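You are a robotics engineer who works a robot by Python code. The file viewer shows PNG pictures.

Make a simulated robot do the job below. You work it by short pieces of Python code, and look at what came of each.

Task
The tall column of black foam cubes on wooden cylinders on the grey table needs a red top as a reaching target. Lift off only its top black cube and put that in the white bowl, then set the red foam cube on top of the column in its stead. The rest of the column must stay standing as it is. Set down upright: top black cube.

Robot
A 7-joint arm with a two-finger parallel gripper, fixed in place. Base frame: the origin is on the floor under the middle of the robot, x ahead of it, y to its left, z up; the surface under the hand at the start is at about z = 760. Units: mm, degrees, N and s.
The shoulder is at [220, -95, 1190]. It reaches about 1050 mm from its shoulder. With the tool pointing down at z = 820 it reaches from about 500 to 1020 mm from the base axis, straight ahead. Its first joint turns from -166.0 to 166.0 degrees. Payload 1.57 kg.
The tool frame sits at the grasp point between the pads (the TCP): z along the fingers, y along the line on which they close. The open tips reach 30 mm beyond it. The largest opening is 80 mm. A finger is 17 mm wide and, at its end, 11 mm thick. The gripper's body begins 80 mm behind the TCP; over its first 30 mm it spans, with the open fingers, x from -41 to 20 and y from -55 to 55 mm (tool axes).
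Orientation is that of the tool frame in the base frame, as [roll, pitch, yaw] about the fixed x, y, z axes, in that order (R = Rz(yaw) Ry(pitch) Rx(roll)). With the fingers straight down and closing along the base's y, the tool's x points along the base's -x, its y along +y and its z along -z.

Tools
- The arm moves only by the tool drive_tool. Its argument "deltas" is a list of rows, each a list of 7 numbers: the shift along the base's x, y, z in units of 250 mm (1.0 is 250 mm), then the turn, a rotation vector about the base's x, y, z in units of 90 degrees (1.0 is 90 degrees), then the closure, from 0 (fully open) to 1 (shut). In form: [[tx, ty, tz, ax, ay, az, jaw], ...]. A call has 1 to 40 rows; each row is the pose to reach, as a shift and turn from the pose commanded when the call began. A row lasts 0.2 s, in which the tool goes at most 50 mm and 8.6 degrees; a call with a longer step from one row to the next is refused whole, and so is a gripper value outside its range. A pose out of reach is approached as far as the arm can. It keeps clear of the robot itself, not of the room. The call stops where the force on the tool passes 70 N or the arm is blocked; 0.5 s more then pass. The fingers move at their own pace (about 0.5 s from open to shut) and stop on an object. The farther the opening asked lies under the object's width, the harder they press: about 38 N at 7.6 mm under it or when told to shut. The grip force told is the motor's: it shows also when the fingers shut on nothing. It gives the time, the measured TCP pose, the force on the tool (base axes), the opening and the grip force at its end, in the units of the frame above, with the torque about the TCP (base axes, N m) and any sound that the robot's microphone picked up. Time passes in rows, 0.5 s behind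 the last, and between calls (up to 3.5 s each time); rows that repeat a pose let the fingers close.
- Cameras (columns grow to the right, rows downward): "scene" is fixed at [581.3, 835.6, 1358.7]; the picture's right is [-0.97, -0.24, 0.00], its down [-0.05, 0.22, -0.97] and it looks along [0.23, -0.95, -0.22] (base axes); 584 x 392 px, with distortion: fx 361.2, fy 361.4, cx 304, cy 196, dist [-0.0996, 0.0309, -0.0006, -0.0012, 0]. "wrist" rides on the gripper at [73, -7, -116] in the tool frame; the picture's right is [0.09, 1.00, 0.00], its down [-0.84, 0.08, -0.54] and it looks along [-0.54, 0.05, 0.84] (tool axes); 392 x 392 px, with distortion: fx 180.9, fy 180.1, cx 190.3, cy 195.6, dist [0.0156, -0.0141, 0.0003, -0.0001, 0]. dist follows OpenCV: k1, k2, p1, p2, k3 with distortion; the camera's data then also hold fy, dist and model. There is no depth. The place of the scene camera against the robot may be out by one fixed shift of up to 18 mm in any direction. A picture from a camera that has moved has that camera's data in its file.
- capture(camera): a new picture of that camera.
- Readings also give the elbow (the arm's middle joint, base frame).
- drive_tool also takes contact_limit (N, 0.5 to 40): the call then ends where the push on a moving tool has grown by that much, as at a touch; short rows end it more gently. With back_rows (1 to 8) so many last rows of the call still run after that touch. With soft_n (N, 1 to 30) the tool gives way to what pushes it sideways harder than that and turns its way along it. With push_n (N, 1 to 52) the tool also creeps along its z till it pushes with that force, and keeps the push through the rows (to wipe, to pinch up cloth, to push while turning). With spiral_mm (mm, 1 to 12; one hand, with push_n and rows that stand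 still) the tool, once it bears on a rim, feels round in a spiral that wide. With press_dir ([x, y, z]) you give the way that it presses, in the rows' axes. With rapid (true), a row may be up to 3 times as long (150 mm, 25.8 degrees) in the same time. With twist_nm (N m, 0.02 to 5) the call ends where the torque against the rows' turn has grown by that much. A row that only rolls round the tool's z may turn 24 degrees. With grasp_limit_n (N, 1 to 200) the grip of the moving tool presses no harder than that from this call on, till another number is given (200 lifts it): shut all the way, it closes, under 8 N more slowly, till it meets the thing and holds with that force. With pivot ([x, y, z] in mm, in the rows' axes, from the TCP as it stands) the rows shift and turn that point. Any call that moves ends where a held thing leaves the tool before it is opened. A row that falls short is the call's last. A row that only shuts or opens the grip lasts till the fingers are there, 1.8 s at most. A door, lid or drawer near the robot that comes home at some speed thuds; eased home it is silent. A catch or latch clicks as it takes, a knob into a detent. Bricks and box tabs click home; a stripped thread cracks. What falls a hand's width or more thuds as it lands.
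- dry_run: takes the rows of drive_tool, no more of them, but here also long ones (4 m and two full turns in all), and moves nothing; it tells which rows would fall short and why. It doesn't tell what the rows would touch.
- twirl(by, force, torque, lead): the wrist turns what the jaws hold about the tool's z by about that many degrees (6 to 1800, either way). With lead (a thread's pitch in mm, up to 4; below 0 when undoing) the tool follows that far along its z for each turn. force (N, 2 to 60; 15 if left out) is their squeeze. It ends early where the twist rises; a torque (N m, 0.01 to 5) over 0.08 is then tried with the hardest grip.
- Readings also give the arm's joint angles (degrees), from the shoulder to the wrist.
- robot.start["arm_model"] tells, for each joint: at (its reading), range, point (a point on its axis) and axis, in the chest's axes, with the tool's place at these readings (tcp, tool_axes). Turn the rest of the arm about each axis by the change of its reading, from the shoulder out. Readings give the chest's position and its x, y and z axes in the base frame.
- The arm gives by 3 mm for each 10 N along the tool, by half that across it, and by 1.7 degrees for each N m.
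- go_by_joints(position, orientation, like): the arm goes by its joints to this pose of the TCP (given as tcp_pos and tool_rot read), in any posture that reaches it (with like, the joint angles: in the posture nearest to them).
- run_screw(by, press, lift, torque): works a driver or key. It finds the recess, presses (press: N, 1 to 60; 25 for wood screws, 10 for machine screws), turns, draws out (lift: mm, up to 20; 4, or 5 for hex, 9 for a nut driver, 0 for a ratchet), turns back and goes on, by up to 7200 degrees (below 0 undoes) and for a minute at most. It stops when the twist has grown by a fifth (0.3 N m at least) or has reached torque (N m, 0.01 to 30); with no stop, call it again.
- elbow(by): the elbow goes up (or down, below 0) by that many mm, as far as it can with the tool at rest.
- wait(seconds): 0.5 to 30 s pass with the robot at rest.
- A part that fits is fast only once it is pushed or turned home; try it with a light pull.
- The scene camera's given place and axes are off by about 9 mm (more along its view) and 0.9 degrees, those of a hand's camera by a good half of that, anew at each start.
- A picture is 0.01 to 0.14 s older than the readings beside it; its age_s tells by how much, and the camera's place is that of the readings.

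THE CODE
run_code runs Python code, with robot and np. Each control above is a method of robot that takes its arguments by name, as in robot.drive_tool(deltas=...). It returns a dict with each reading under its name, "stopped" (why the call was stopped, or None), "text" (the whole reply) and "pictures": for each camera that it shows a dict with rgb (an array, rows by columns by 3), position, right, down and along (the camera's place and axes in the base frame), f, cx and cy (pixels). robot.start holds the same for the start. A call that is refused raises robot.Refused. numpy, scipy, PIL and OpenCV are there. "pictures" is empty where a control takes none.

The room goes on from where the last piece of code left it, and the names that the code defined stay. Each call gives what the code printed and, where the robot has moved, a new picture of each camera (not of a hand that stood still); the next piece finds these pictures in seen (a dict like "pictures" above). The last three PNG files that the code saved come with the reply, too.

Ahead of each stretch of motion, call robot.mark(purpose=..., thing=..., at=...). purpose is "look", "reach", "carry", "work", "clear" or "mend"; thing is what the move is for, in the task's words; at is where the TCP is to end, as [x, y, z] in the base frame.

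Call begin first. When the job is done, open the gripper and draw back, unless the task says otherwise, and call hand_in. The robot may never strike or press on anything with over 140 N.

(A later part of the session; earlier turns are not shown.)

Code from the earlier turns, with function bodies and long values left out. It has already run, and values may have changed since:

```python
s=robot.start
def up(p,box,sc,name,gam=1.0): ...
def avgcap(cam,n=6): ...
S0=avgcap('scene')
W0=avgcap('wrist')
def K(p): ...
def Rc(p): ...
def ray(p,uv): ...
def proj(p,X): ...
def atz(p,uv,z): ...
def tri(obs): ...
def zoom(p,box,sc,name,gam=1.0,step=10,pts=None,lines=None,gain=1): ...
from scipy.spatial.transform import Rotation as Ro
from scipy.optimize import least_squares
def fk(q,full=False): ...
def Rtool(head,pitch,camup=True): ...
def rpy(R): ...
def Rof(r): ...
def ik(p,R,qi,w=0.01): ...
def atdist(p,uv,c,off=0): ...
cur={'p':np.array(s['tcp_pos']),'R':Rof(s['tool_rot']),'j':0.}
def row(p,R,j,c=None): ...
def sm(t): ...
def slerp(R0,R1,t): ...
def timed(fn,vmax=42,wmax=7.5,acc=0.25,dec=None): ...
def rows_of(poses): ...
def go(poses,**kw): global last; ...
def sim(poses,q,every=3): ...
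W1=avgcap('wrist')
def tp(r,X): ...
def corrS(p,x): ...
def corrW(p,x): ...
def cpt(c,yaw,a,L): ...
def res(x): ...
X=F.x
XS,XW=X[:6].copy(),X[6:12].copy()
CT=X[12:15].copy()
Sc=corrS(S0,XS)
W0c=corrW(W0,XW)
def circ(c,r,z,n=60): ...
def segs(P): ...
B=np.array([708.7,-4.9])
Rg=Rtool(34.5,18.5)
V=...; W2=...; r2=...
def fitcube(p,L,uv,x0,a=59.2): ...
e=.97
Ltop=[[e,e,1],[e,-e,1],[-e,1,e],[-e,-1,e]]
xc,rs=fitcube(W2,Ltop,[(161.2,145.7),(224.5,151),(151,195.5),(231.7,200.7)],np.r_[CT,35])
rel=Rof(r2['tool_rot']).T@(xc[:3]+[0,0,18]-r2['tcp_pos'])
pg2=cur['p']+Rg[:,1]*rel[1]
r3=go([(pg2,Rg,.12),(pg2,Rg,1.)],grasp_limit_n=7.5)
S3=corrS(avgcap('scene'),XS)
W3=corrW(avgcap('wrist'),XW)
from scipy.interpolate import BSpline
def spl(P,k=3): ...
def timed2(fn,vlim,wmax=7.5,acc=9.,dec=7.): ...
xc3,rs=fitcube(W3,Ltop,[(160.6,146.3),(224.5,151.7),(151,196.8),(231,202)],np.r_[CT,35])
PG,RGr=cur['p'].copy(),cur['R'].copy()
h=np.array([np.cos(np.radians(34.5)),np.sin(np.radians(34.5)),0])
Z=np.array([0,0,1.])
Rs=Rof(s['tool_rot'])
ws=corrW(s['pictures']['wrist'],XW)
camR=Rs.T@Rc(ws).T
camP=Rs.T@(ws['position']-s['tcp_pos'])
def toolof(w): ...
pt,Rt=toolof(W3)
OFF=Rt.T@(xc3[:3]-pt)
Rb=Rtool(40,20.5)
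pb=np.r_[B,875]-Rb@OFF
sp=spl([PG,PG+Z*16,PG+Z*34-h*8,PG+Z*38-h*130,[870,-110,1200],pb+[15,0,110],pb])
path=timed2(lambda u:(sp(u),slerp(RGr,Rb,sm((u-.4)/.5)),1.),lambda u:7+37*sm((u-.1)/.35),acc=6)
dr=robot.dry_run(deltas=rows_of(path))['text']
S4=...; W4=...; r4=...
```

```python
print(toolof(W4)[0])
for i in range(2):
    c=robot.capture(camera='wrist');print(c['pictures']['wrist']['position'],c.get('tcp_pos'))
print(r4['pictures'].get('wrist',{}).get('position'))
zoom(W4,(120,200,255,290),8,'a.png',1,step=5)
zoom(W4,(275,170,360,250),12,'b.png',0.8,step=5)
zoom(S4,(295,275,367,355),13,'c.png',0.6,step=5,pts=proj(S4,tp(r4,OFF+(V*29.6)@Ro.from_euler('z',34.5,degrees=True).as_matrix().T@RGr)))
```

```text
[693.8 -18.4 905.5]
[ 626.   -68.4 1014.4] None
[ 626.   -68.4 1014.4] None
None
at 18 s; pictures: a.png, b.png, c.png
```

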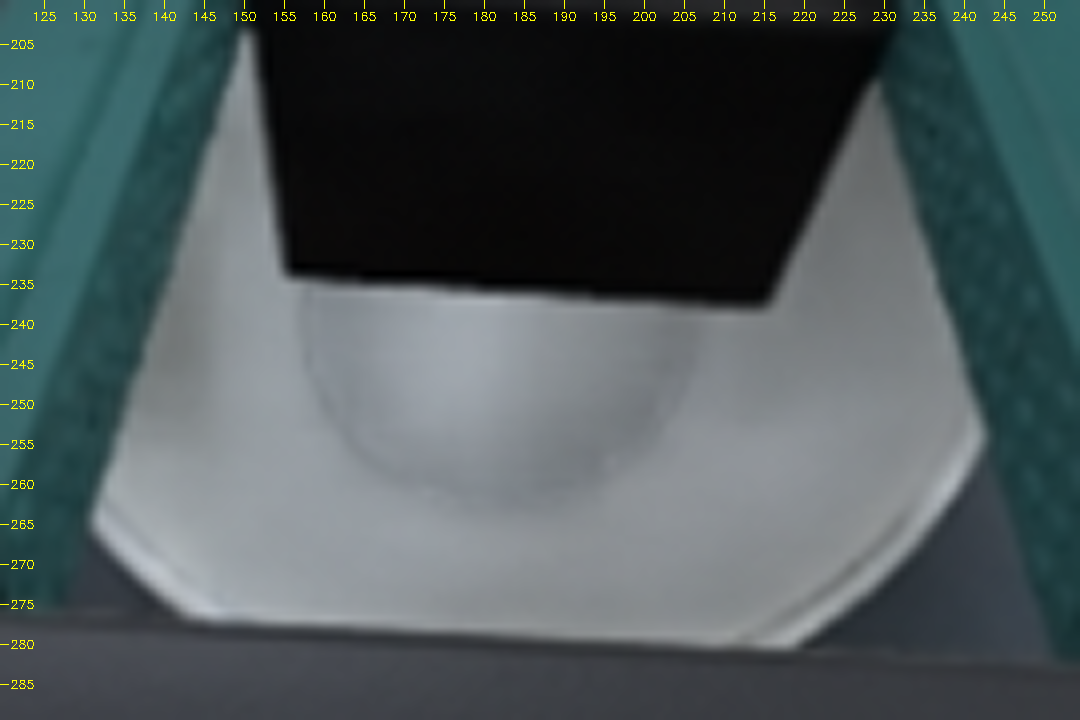

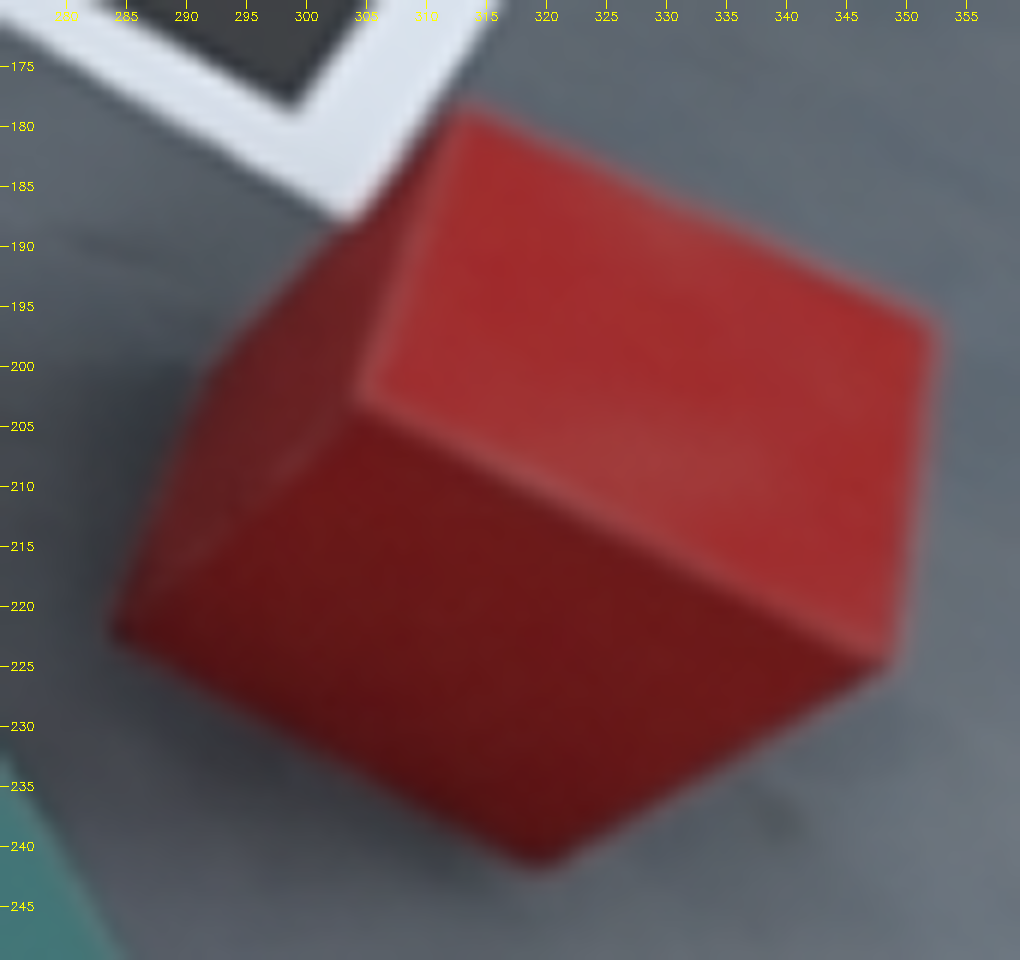

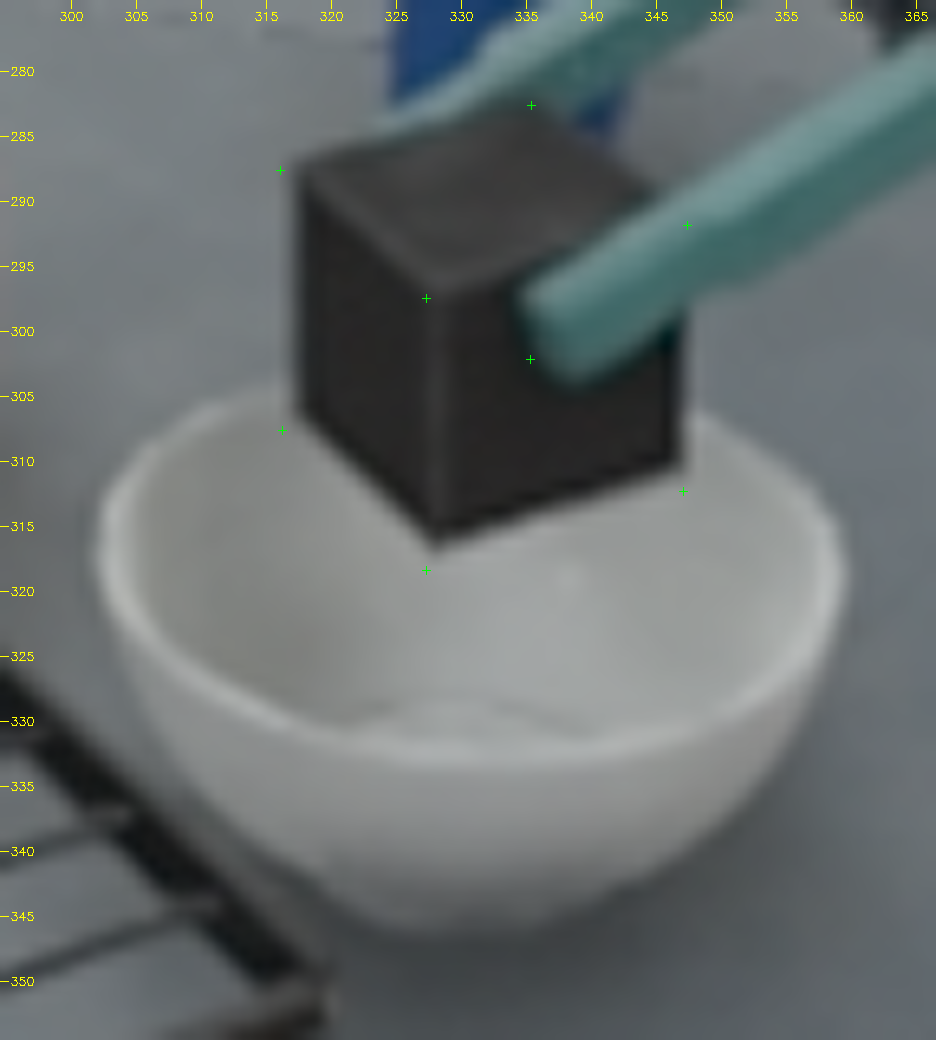

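```python
W4r=avgcap('wrist')
RCUBE=RGr.T@Ro.from_euler('z',34.6,degrees=True).as_matrix()   # cube axes in the tool frame
def cdist(p,c,r,z,uv):
    P=proj(p,circ(c,r,z,720));cen=P.mean(0);o=[]
    for u in np.array(uv,float):
        i=np.argmin(np.linalg.norm(P-u,axis=1));t=P[(i+1)%719]-P[(i-1)%719];n=np.array([t[1],-t[0]])/np.linalg.norm(t)
        if n@(P[i]-cen)<0:n=-n
        o.append((u-P[i])@n)
    return np.array(o)
def res2(x):
    o=[res(x[:32])];y=x[32:]
    S=corrS(S0,x[:6]);w0=corrW(W0,x[6:12]);w4=corrW(W4r,x[6:12]);a=x[16]
    f=lambda p,X,uv,sg=.4:((proj(p,X)-np.array(uv))/sg).ravel()
    bc,br,bz,fr,fz=y[:2],y[2],y[3],y[4],y[5];rc,ry,ra=y[6:9],y[9],y[10];hc=y[11:14]
    w4['position']=w4['position']+y[14:17];o.append(y[14:17]/1.2)
    o.append(cdist(S,bc,br,bz,[(302.1,317),(359.5,318.5),(329,302.1),(332,333.4),(310,306.3),(352,308.8)])/.3)
    o.append(cdist(w0,bc,br,bz,[(160.2,144),(194.5,144),(177.3,126.8),(177.3,161)])/.4)
    o.append(cdist(w4,bc,br,bz,[(131,265.3),(142.5,276.3),(242.7,254.5),(232.5,269.5),(219.5,280.2)])/.4)
    o.append(cdist(w4,bc,fr,fz,[(157.5,240),(163,254.5),(170,260),(183,262.5),(202,252),(206.8,241)])/.8)
    o.append(cdist(S,bc,fr,fz,[(323,329),(329,328.2),(334,329),(339,330.8)])/.4)
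    o.append(f(w4,cpt(rc,ry,ra,[[e,e,1],[e,-e,1],[-e,1,e],[-e,-1,e],[-1,e,-e],[-1,-e,-e]]),[(313,177.6),(353,196.6),(304.5,202.8),(348.8,225.2),(283.5,222.3),(319.5,242.5)],.6))
    o.append(f(S,cpt(rc,ry,ra,[[e,e,1],[-e,e,1],[-e,-e,1],[e,-e,1]]),[(271.6,294.3),(290.8,295.2),(293.2,286.3),(274.7,285.5)]))
    H=lambda L:hc+(np.array(L)*a/2)@(Rof(r4['tool_rot'])@RCUBE).T
    o.append(f(S,H([[1,-1,e],[e,e,e],[1,1,-e],[-1,1,-e],[1,-1,-e]]),[(317.2,287.3),(328.3,297),(328.2,316.9),(347.2,310.7),(317.3,306.5)]))
    o.append(f(w4,H([[e,e,1],[e,-e,1],[-e,1,e],[-e,-1,e],[-1,e,-e],[-1,-e,-e]]),[(160.6,146.3),(224.5,151.7),(151,196.8),(231,202),(155,234),(215.8,238)],.5))
    return np.concatenate(o)
F2=least_squares(res2,np.r_[X,B,76,826,35,768,880,-126,790,7,59,B,875,0,0,0]);Y=F2.x[32:]
sd=np.sqrt(np.diag(np.linalg.inv(F2.jac.T@F2.jac)))
print(F2.x[:20]);print(Y,sd[32:]);print(F2.fun[82:])
print('held cube in tool',Rof(r4['tool_rot']).T@(Y[11:14]-r4['tcp_pos']))
```

```text
[   7.3    8.7  -14.7   -0.3    0.5   -0.5   -1.3   -1.1    3.1    0.2
   -0.4   -0.2 1201.   -90.5 1286.4   34.8   59.1 1200.9  -86.8   36.2]
[ 711.3   -2.9   75.9  825.1   35.4  767.2  881.4 -128.   788.9    7.8
   59.4  709.6   -6.   876.4   -1.3   -0.5   -0.5] [0.8 1.1 0.4 1.5 0.5 1.7 1.1 1.1 1.5 0.5 0.5 0.8 1.1 1.2 0.8 1.  1. ]
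[-1.1 -0.4 -0.4 -0.3  0.1  1.2  0.   0.3 -1.2  0.5  0.2  0.   1.3 -0.7
  0.6 -1.3 -0.3  1.1 -0.5  0.2  0.4 -0.  -0.6  0.4  0.4  0.2 -0.4 -0.1
  0.2  0.8 -0.5 -0.4 -1.1 -0.6  0.9  0.2  0.1  0.6  0.  -0.1  0.  -0.5
 -0.5 -0.  -0.5  0.3  0.6 -0.2 -1.4 -0.5 -0.3 -1.  -0.3  0.3  1.1  0.4
 -1.1 -0.2  1.2 -0.  -1.4  0.4 -2.1 -0.7  1.7  1.1  1.4  0.2 -1.3 -0.4]
held cube in tool [-18.6  -0.1  31.8]
at 18 s; pictures: none, as the robot has not moved
```

```python
XS2,XW2=F2.x[:6].copy(),F2.x[6:12].copy();B=Y[:2].copy();RC=Y[6:9].copy();RY=Y[9]
pa,Ra=cur['p'].copy(),cur['R'].copy();dxy=np.r_[B-Y[11:13],0];Rb2=Rtool(40,20)
dz=np.r_[np.arange(5,66,5),np.arange(68,80.1,2)]
path=[(pa+dxy*sm(d/35)-Z*d,slerp(Ra,Rb2,sm(d/35)),1.) for d in dz]
robot.mark(purpose="carry",thing="top black cube",at=[float(x) for x in pa+dxy-Z*76])
r5=go(path,contact_limit=2);cur['j']=1.
S5=corrS(avgcap('scene'),XS2);W5=corrW(avgcap('wrist'),XW2)
zoom(W5,(80,100,310,300),5,'a.png',0.8,step=20)
zoom(S5,(285,270,395,360),10,'b.png',0.7)
```

```text
stopped in row 17: the force on the tool changed by as much as was asked; the commanded pose now lies on the row's line, as far along as the tool got
clock: 21.8
tcp_pos: [693.6, -17.7, 832.7]
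tool_rot: [-179.9, -69.9, 40.2]
ft_force: [0.5, 0.2, 0.3]
torque: [0.0, 0.0, -0.01]
opening: 59.2
finger_force: 7.8
joint angles: [8.8, 72.5, -1.6, 130.0, 100.8, 104.2, -48.8]
elbow: [644.0, -162.1, 1282.2]
joints allow a turn about the tool's z of: [290.0, -130.0]
chest position: [221.2, -1.2, 1189.6]
chest axes: [[1.0, 0.0, -0.001], [0.0, 1.0, 0.0007], [0.001, -0.0007, 1.0]]
stopped in row 17: the force on the tool changed by as much as was asked; the commanded pose now lies on the row's line, as far along as the tool got
at 22 s; pictures: scene, wrist, a.png, b.png
```

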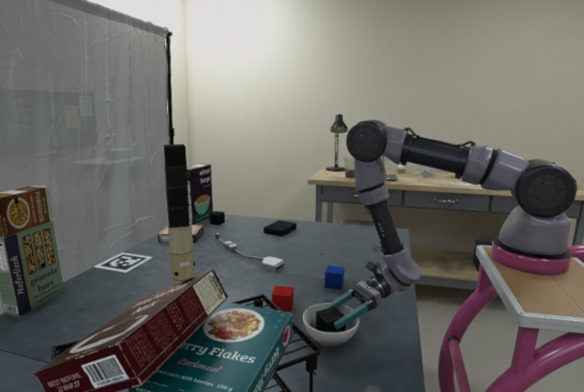

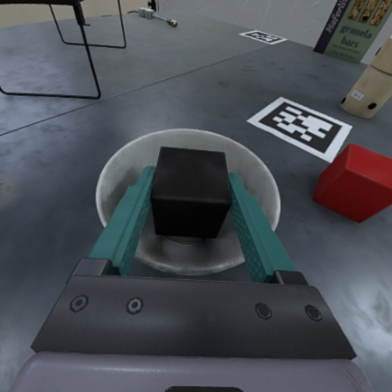

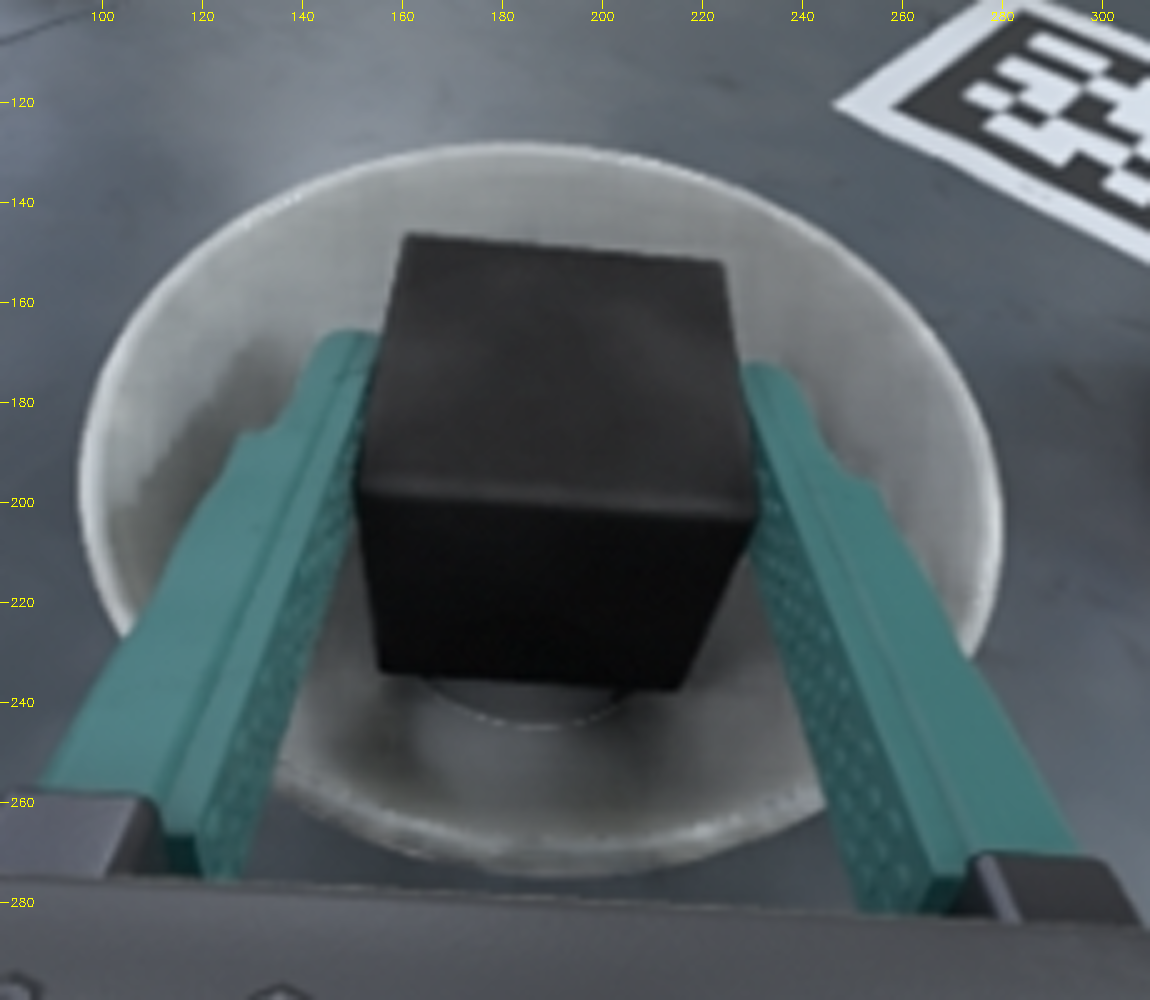

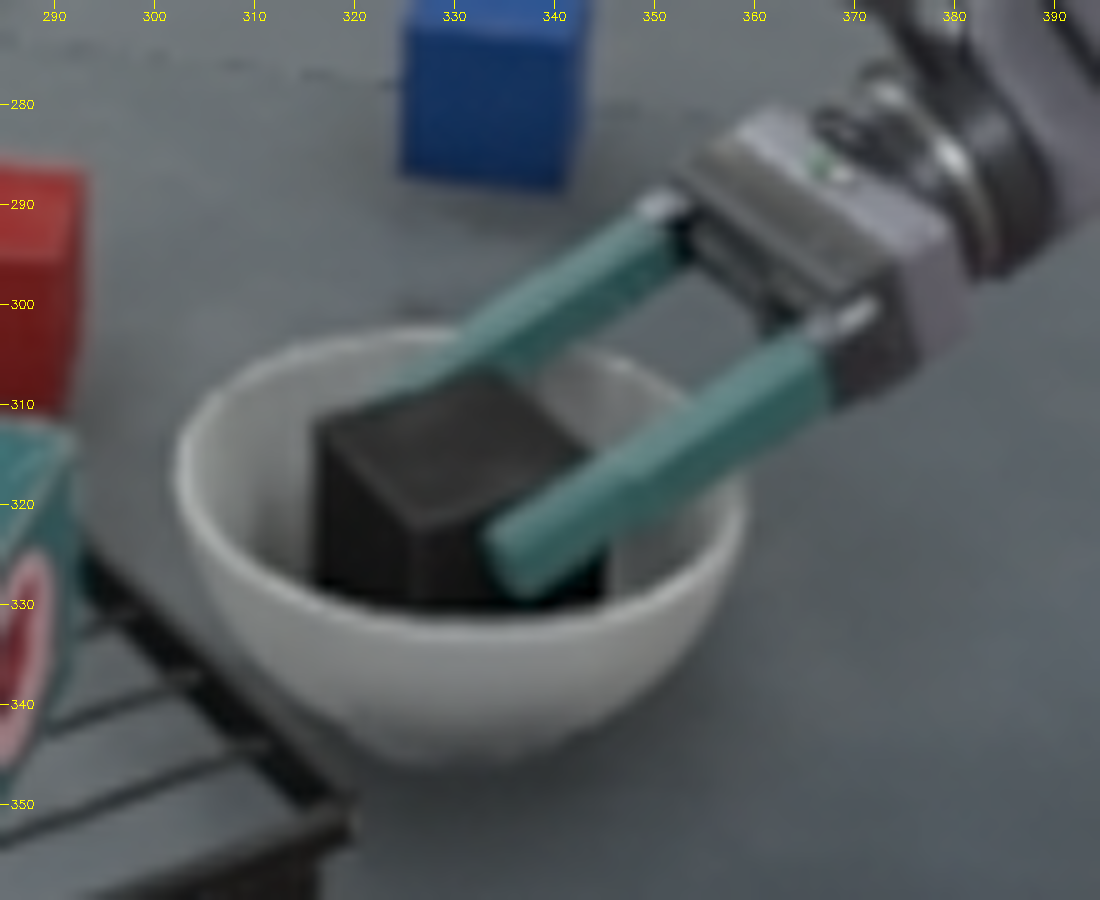

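```python
pa,Ra=cur['p'].copy(),cur['R'].copy()
Rr=Rtool(RY,15);pr=RC+Z*11-Rr[:,2]*21
hr=np.r_[Rr[:2,2],0];hr/=np.linalg.norm(hr)
sp=spl([pa,pa+Z*35,pa+Z*65+[5,-8,0],pr-hr*55+Z*98,pr-hr*32+Z*48,pr])
path=timed2(lambda u:(sp(u),slerp(Ra,Rr,sm((u-.2)/.55)),.13*(1-sm((u-.08)/.3))),lambda u:14+18*sm((u-.1)/.2)-16*sm((u-.65)/.2),acc=8,dec=4)
sim(path,r5['joint angles'],1)
# clearance of finger and body corners to the bowl with its cube
pts=np.array([[x,y,z] for z in(30,0,-40,-80) for x in(-10,) for y in(-56,-40,40,56)]+[[-41,y,z] for z in(-80,-110) for y in(-55,0,55)]+[[-30,y,z] for z in(-135,-160) for y in(-58,0,58)])
for p,R,j in path:
    Q=p+pts@R.T;rad=np.linalg.norm(Q[:,:2]-B,axis=1)
    print(round(np.min(np.hypot(rad-74,np.maximum(Q[:,2]-825,0)))-2),end=' ')
print(robot.dry_run(deltas=rows_of(path))['text'])
robot.mark(purpose="clear",thing="top black cube",at=[float(x) for x in pa+Z*50])
r6=go([(pa,Ra,.13)])
zoom(avgcap('wrist'),(80,100,310,300),5,'a.png',0.8,step=20)
```

```text
0 [693.6 -17.7 836.4] [ 72.  61. -34.] [  8.8  71.9  -1.8 130.3 100.7 103.9 -48.3] 0.0 [ 640.5 -161.  1285.8]
1 [693.8 -18.  847.3] [ 72.  61. -34.] [  8.7  70.3  -2.  131.4 100.8 103.6 -47.7] 0.0 [ 637.8 -159.9 1297.6]
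2 [694.8 -19.4 860.6] [ 72.  61. -34.] [  8.6  68.3  -2.3 132.6 100.8 103.1 -46.7] 0.0 [ 633.9 -158.7 1312.3]
3 [698.5 -23.7 875.1] [ 72.  61. -34.] [  8.6  66.   -2.9 133.4 100.6 102.2 -44.9] 0.0 [ 628.6 -158.3 1329. ]
4 [710.4 -37.  888.6] [ 75.  57. -34.] [  9.   64.   -3.3 133.8 102.4 102.2 -43.1] 0.0 [ 623.2 -160.4 1343. ]
5 [729.  -56.9 895.4] [ 82.  48. -32.] [  9.4  63.5  -2.7 133.7 107.9 104.1 -42.3] 0.0 [ 621.3 -162.5 1346.9]
6 [748.9 -77.3 897.9] [ 88.  38. -30.] [  9.6  63.5  -1.9 132.7 114.2 105.5 -41.3] 0.0 [ 621.4 -163.3 1346.5]
7 [770.1 -97.8 896.9] [ 92.  27. -28.] [  9.7  64.   -0.8 130.9 121.  105.8 -39.7] 0.0 [ 622.6 -164.  1343. ]
8 [ 789.7 -115.   892. ] [ 95.  18. -27.] [ 10.   65.    0.3 128.3 126.9 105.2 -38.2] 0.0 [ 624.8 -165.6 1336.4]
9 [ 806.6 -126.7  882. ] [ 96.  13. -26.] [ 10.4  66.4   0.9 125.3 130.3 103.7 -36.8] 0.0 [ 627.9 -168.4 1325.9]
10 [ 819.3 -132.   868.7] [ 96.  13. -26.] [ 10.7  68.1   0.8 122.1 130.9 102.  -35.6] 0.0 [ 631.4 -171.5 1313.3]
11 [ 828.7 -133.4  855.8] [ 96.  13. -26.] [ 10.8  69.8   0.9 119.6 131.4 100.8 -34.9] 0.0 [ 634.8 -172.5 1300.8]
12 [ 837.1 -133.4  843. ] [ 96.  13. -26.] [ 10.7  71.6   1.1 117.1 131.9  99.7 -34.3] 0.0 [ 637.9 -172.6 1288.2]
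13 [ 845.3 -132.8  830.1] [ 96.  13. -26.] [ 10.6  73.3   1.3 114.6 132.6  98.7 -33.8] 0.0 [ 640.8 -172.3 1275.5]
14 [ 852.2 -131.9  819.2] [ 96.  13. -26.] [ 10.5  74.7   1.4 112.5 133.1  97.7 -33.4] 0.0 [ 642.9 -171.9 1264.7]
15 [ 857.2 -131.3  811.5] [ 96.  13. -26.] [ 10.5  75.7   1.6 110.9 133.5  97.  -33. ] 0.0 [ 644.3 -171.6 1257.1]
16 [ 860.3 -130.9  806.9] [ 96.  13. -26.] [ 10.4  76.3   1.7 110.  133.7  96.6 -32.8] 0.0 [ 645.1 -171.3 1252.5]
17 [ 861.3 -130.7  805.4] [ 96.  13. -26.] [ 10.4  76.5   1.7 109.7 133.8  96.4 -32.7] 0.0 [ 645.3 -171.3 1250.9]
10 15 21 30 43 54 56 52 47 37 26 19 17 16 14 14 13 13 every row is in reach
None
clock: 22.6
tcp_pos: [694.2, -17.5, 832.4]
tool_rot: [-179.8, -69.8, 39.9]
ft_force: [-0.4, -0.2, -0.4]
mean force: [-0.28, 0.03, -0.08]
torque: [0.02, -0.01, 0.01]
opening: 69.2
finger_force: 0.1
joint angles: [8.8, 72.4, -1.6, 130.1, 100.9, 104.1, -48.6]
elbow: [640.6, -160.9, 1283.1]
joints allow a turn about the tool's z of: [290.0, -130.0]
chest position: [221.2, -1.1, 1189.6]
chest axes: [[1.0, 0.0, -0.001], [0.0, 1.0, 0.0007], [0.001, -0.0007, 1.0]]
at 23 s; pictures: scene, wrist, a.png
```

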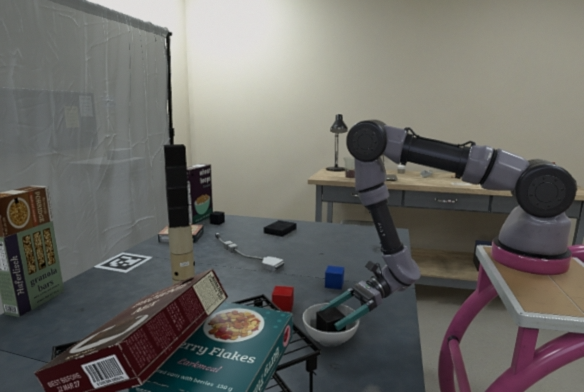

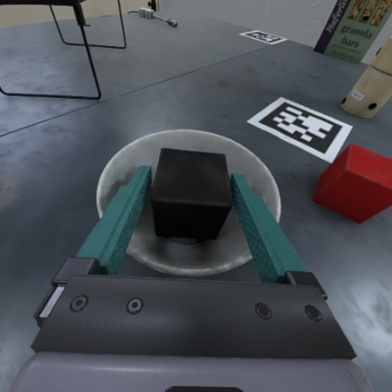

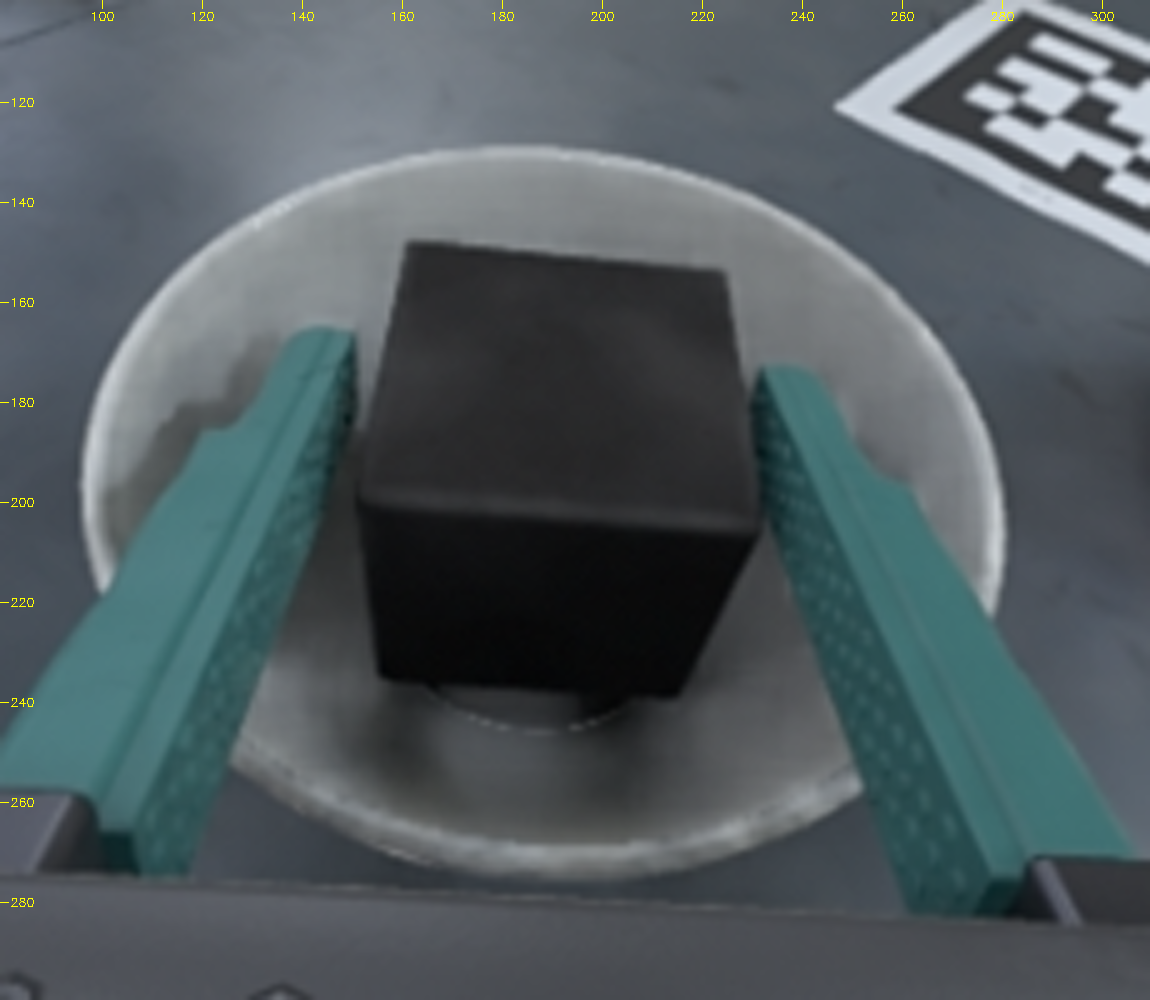

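```python
robot.mark(purpose="reach",thing="red foam cube",at=[float(x) for x in pr])
r7=go(path);print(pr)
S7=corrS(avgcap('scene'),XS2);W7=corrW(avgcap('wrist'),XW2)
zoom(W7,(110,110,280,280),6,'a.png',0.8,pts=proj(W7,cpt(RC,RY,59.2,V)))
zoom(S7,(255,225,405,355),7,'b.png',0.7)
```

```text
None
clock: 26.6
tcp_pos: [860.1, -130.7, 805.6]
tool_rot: [-179.4, -75.0, 6.8]
ft_force: [-0.2, 0.4, -0.3]
torque: [0.03, 0.0, -0.01]
opening: 78.4
finger_force: 0.0
joint angles: [10.2, 76.5, 1.8, 110.0, 134.2, 97.0, -33.0]
elbow: [645.1, -170.0, 1251.3]
joints allow a turn about the tool's z of: [270.0, -200.0]
chest position: [221.3, -1.2, 1189.6]
chest axes: [[1.0, 0.0, -0.0011], [0.0, 1.0, 0.0008], [0.0011, -0.0008, 1.0]]
[ 861.3 -130.7  805.4]
at 27 s; pictures: scene, wrist, a.png, b.png
```

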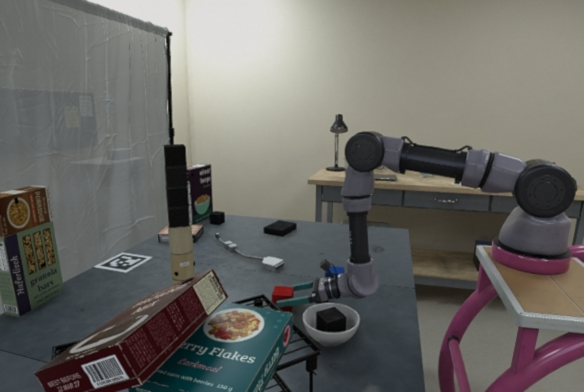

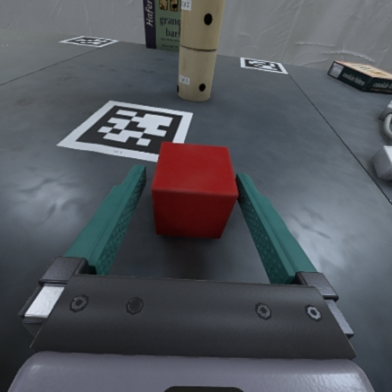

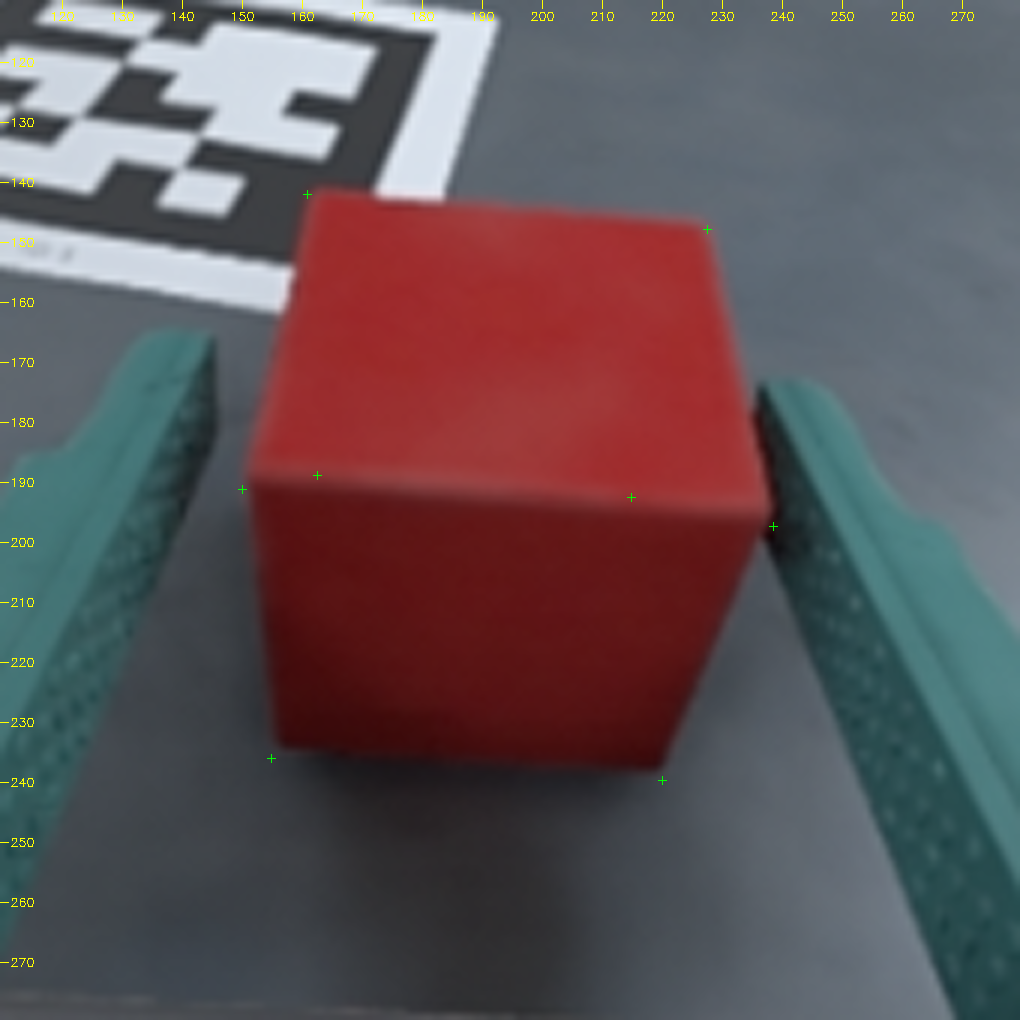

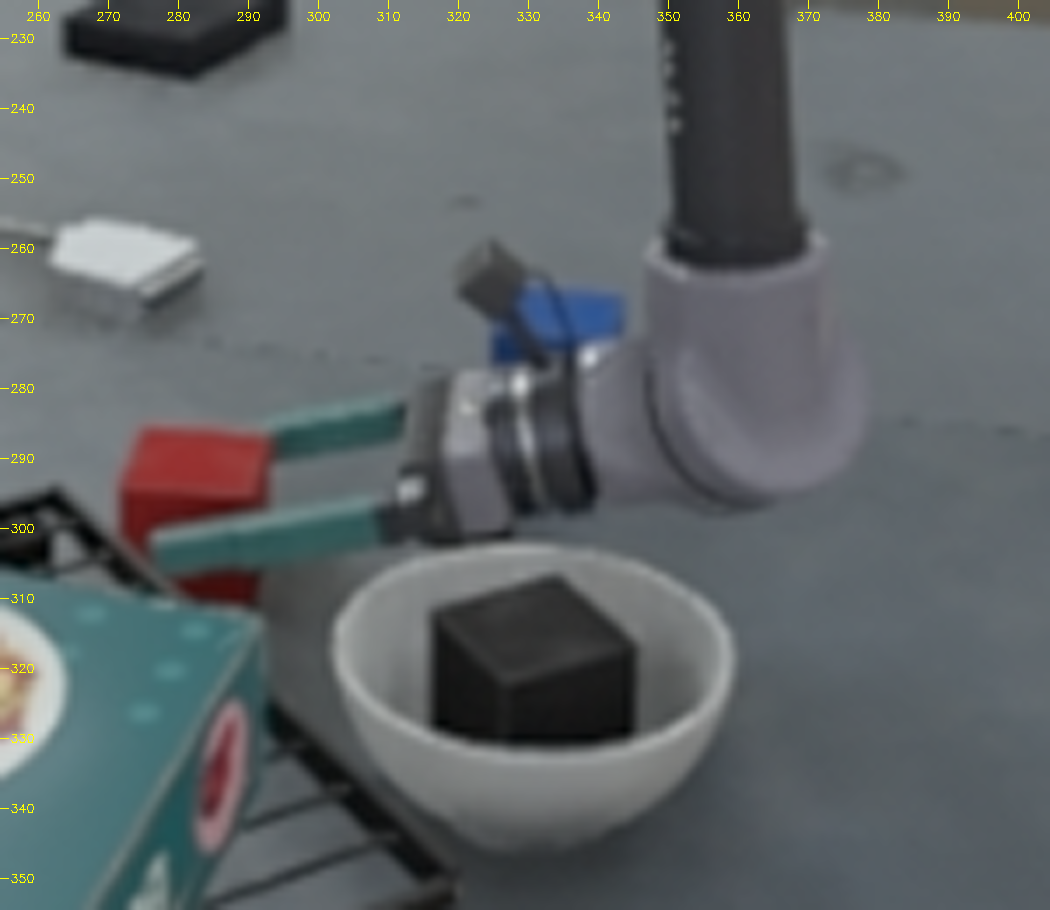

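```python
pc=cur['p']+Rr[:,1]*1.3
robot.mark(purpose="reach",thing="red foam cube",at=[float(x) for x in pc])
r8=go([(pc,Rr,.12),(pc,Rr,1.)],grasp_limit_n=7.5)
S8=corrS(avgcap('scene'),XS2);W8=corrW(avgcap('wrist'),XW2)
zoom(W8,(135,125,255,250),8,'a.png',0.8)
zoom(S8,(150,125,210,195),14,'b.png',0.55,step=5)
```

```text
None
clock: 28.6
tcp_pos: [860.0, -133.2, 804.9]
tool_rot: [-179.1, -75.0, 6.5]
ft_force: [0.3, 0.4, -0.4]
torque: [0.0, -0.01, -0.03]
opening: 59.1
finger_force: 6.9
joint angles: [10.4, 76.4, 1.7, 110.0, 134.0, 96.8, -32.8]
elbow: [647.1, -171.9, 1254.2]
joints allow a turn about the tool's z of: [270.0, -200.0]
chest position: [221.3, -1.2, 1189.6]
chest axes: [[1.0, 0.0, -0.0011], [0.0, 1.0, 0.0008], [0.0011, -0.0008, 1.0]]
at 29 s; pictures: scene, wrist, a.png, b.png
```

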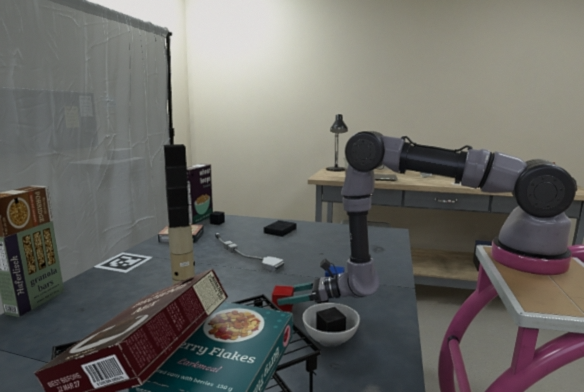

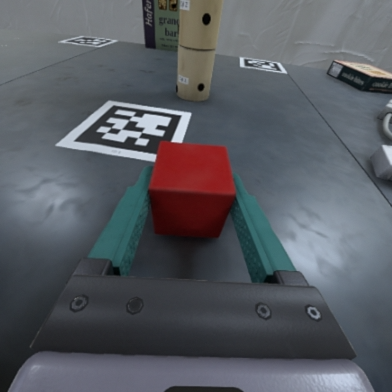

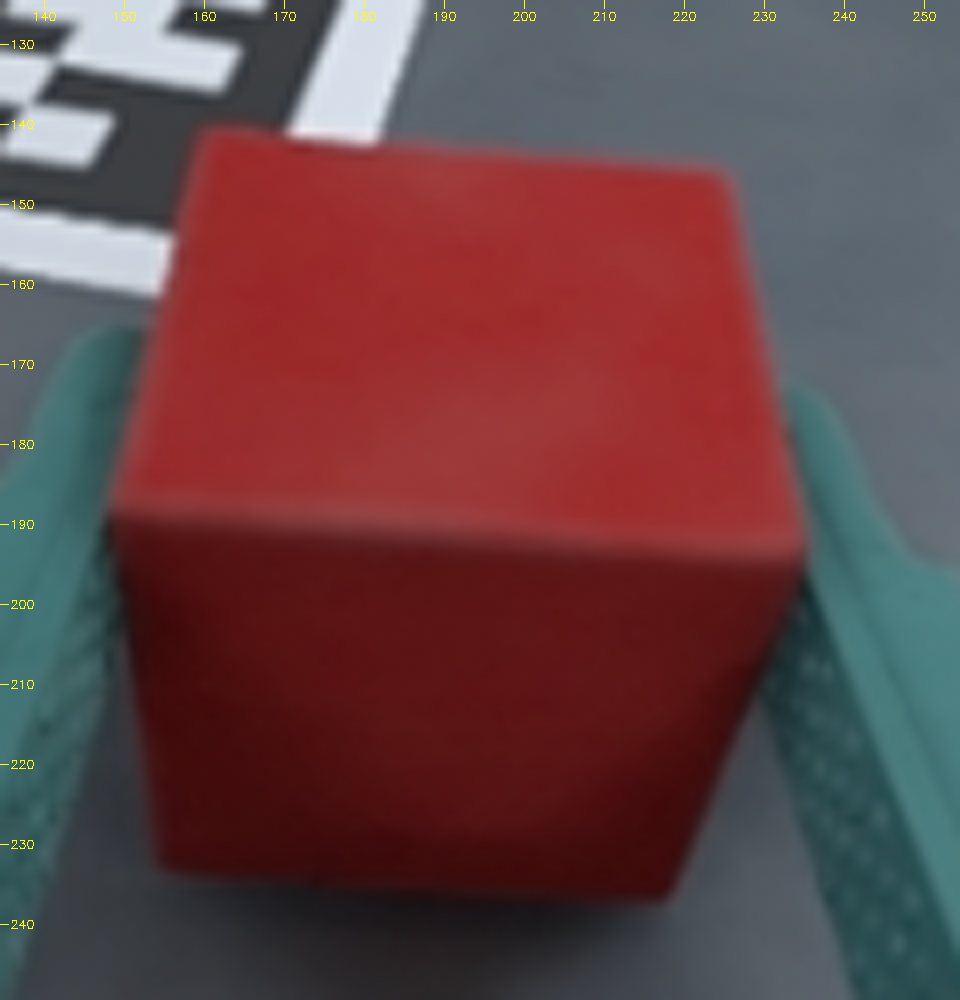

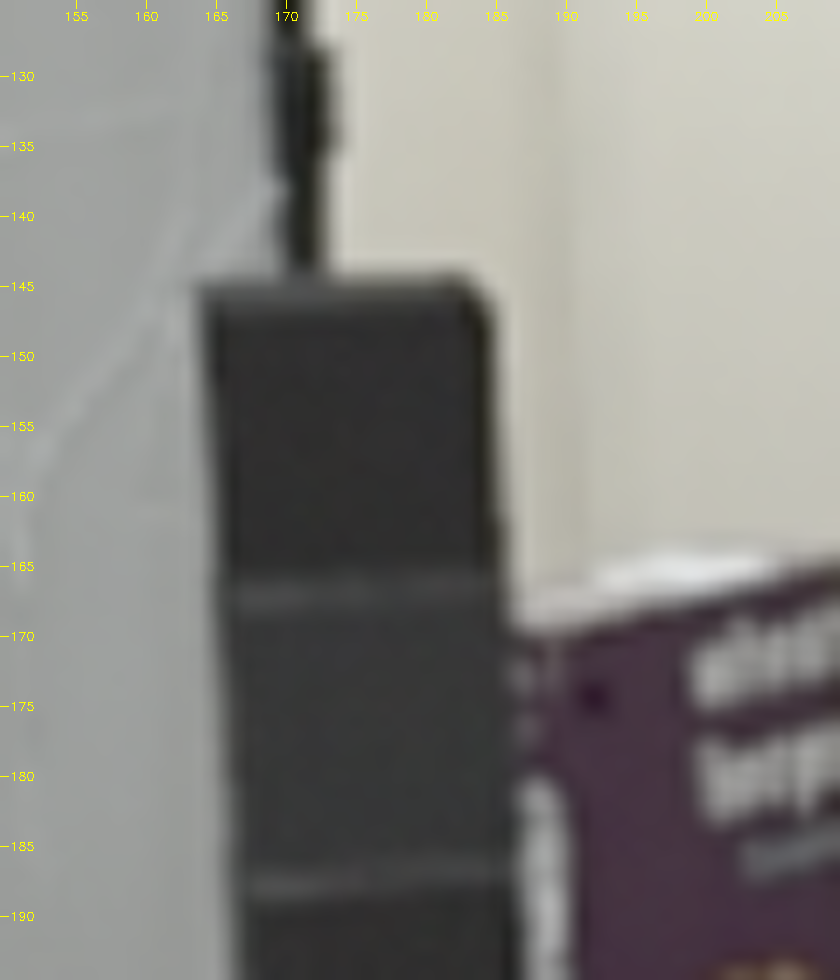

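```python
L6=[[e,e,1],[e,-e,1],[-e,1,e],[-e,-1,e],[-1,e,-e],[-1,-e,-e]]
ws=corrW(s['pictures']['wrist'],XW2);camR=Rs.T@Rc(ws).T;camP=Rs.T@(ws['position']-s['tcp_pos'])
def inhand(w,uv,x0):
    x,rs=fitcube(w,L6,uv,x0);pt,Rt=toolof(w);return Rt.T@(x[:3]-pt),x,rs
uvR=[(159.7,140.1),(225.7,146),(147.9,187.7),(235.5,193),(154.3,233.3),(217.8,237.6)]
oR=inhand(W8,uvR,np.r_[RC,RY]);print(oR)
W3b=corrW(corrW(W3,-XW),XW2)
oB=inhand(W3b,[(160.6,146.3),(224.5,151.7),(151,196.8),(231,202),(155,234),(215.8,238)],np.r_[CT,35]);print(oB)
Rp=Rtool(35,15);pblack=(np.array(r3['tcp_pos'])+PG)/2
pp=pblack+RGr@oB[0]-Rp@oR[0];print('place',pp)
cur['p']=(np.array(r8['tcp_pos'])+np.array(r7['tcp_pos'])+Rr[:,1]*1.3+pc)/3
pa,Ra=cur['p'].copy(),cur['R'].copy();ph=pp+Z*13
sp=spl([pa,pa+Z*110,[930,-150,1130],ph-h*150+Z*25,ph-h*60+Z*22,ph-h*10+Z*14,ph])
path=timed2(lambda u:(sp(u),slerp(Ra,Rp,sm((u-.08)/.45)),1.),lambda u:44-28*sm((u-.4)/.35),acc=9,dec=3)
sim(path,r8['joint angles'],2);print(len(path),robot.dry_run(deltas=rows_of(path))['text'])
```

```text
(array([-11.5,   0.8,  24.7]), array([ 882. , -128. ,  791.7,    7.6]), array([ 0.3, -0.1, -0.5, -0.3, -0. , -0. ,  0.5,  1. , -0.3, -0.1, -0.2,
       -0.7]))
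(array([-19.4,   1.2,  30.4]), array([1203.7,  -89.7, 1286.1,   34.4]), array([ 0.6,  0.1, -0.8,  0.1, -1. , -0.4,  0.9,  0.3,  0.9,  0.1, -0.5,
       -0.3]))
place [1184.5 -104.1 1300.9]
0 [ 860.6 -132.4  809.6] [ 96.  13. -26.] [ 10.5  76.    1.5 110.2 133.7  96.4 -32.6] 0.0 [ 644.6 -171.9 1255.1]
2 [ 861.9 -132.7  843.7] [ 96.  13. -26.] [ 10.7  71.4   1.7 113.6 134.3  94.9 -31.7] 0.0 [ 637.9 -171.8 1289.2]
4 [ 870.6 -135.   911.3] [ 96.  13. -26.] [ 11.2  62.3   2.3 118.2 136.4  89.2 -28.4] 0.0 [ 616.5 -171.1 1355. ]
6 [ 890.8 -140.3  994.4] [ 95.  16. -26.] [ 12.5  51.6   2.8 119.8 137.2  78.2 -21.1] 0.0 [ 577.7 -171.6 1427.3]
8 [ 919.1 -147.9 1074.8] [ 94.  23. -26.] [ 15.   43.    3.6 116.5 132.   65.3  -9.5] 0.0 [ 535.7 -176.5 1479.3]
10 [ 953.8 -157.5 1152.6] [ 91.  33. -26.] [ 18.7  37.9   5.4 108.3 118.7  54.6   7.9] 0.0 [ 504.4 -186.4 1507.3]
12 [ 991.1 -167.1 1221.5] [ 86.  44. -26.] [20.8 36.9  6.1 96.3 99.1 51.  28.9] 0.0 [ 495.6 -194.5 1512.5]
14 [1028.6 -173.5 1277.3] [ 81.  52. -26.] [20.  39.1  4.  82.3 81.8 54.3 46.5] 0.0 [ 508.1 -196.  1501.1]
16 [1067.3 -172.  1317.7] [ 79.  55. -26.] [17.5 42.9  1.3 68.6 72.4 57.1 59. ] 0.0 [ 531.  -191.5 1479.7]
18 [1105.3 -157.3 1334.7] [ 79.  55. -26.] [14.3 47.7 -1.1 57.1 68.7 56.6 68.3] 0.0 [ 557.7 -181.3 1451.8]
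20 [1133.9 -138.9 1334.3] [ 79.  55. -26.] [11.8 52.3 -2.9 48.2 66.6 55.9 74.5] 0.0 [ 580.6 -171.8 1422.8]
22 [1159.1 -121.6 1330. ] [ 79.  55. -26.] [ 9.7 57.6 -4.9 38.5 64.5 55.7 80.8] 0.0 [ 602.5 -163.3 1388.1]
24 [1176.7 -109.5 1322.3] [ 79.  55. -26.] [ 8.5 62.6 -6.8 29.5 62.6 56.  86.3] 0.0 [ 619.4 -158.9 1353.2]
26 [1183.8 -104.6 1315.1] [ 79.  55. -26.] [ 8.1 65.3 -7.6 25.1 61.8 56.2 88.7] 0.0 [ 626.8 -158.  1334.3]
27 [1184.5 -104.1 1313.9] [ 79.  55. -26.] [ 8.1 65.6 -7.7 24.7 61.8 56.2 88.9] 0.0 [ 627.6 -157.9 1332.2]
28 every row is in reach
at 29 s; pictures: scene, wrist
```

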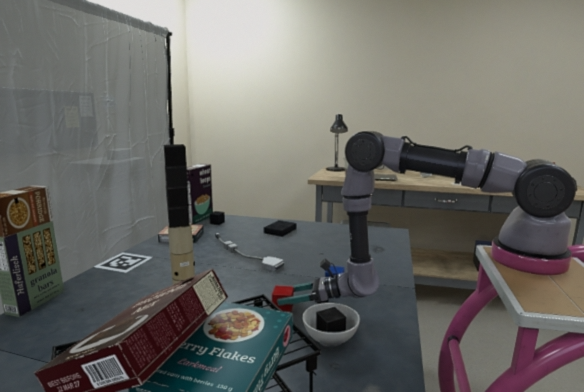

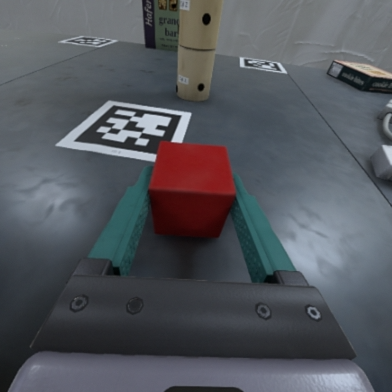

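```python
robot.mark(purpose="carry",thing="red foam cube",at=[float(x) for x in pp])
r9=go(path);print(ph)
S9=corrS(avgcap('scene'),XS2);W9=corrW(avgcap('wrist'),XW2)
zoom(W9,(125,130,265,290),6,'a.png',0.55)
zoom(S9,(150,105,220,180),13,'b.png',0.6,step=5)
zoom(W9,(140,220,230,285),12,'c.png',0.45,step=5)
```

```text
None
clock: 34.8
tcp_pos: [1185.6, -102.6, 1312.6]
tool_rot: [-179.0, -75.1, 34.0]
ft_force: [0.0, 0.4, 0.3]
torque: [0.0, -0.02, 0.02]
opening: 59.2
finger_force: 6.9
joint angles: [8.7, 64.3, -3.5, 27.2, 59.3, 54.3, 88.4]
elbow: [625.2, -162.9, 1344.6]
joints allow a turn about the tool's z of: [80.0, -270.0]
chest position: [221.5, -1.2, 1189.5]
chest axes: [[1.0, 0.0, -0.0013], [0.0, 1.0, 0.0008], [0.0013, -0.0008, 1.0]]
[1184.5 -104.1 1313.9]
at 35 s; pictures: scene, wrist, a.png, b.png, c.png
```

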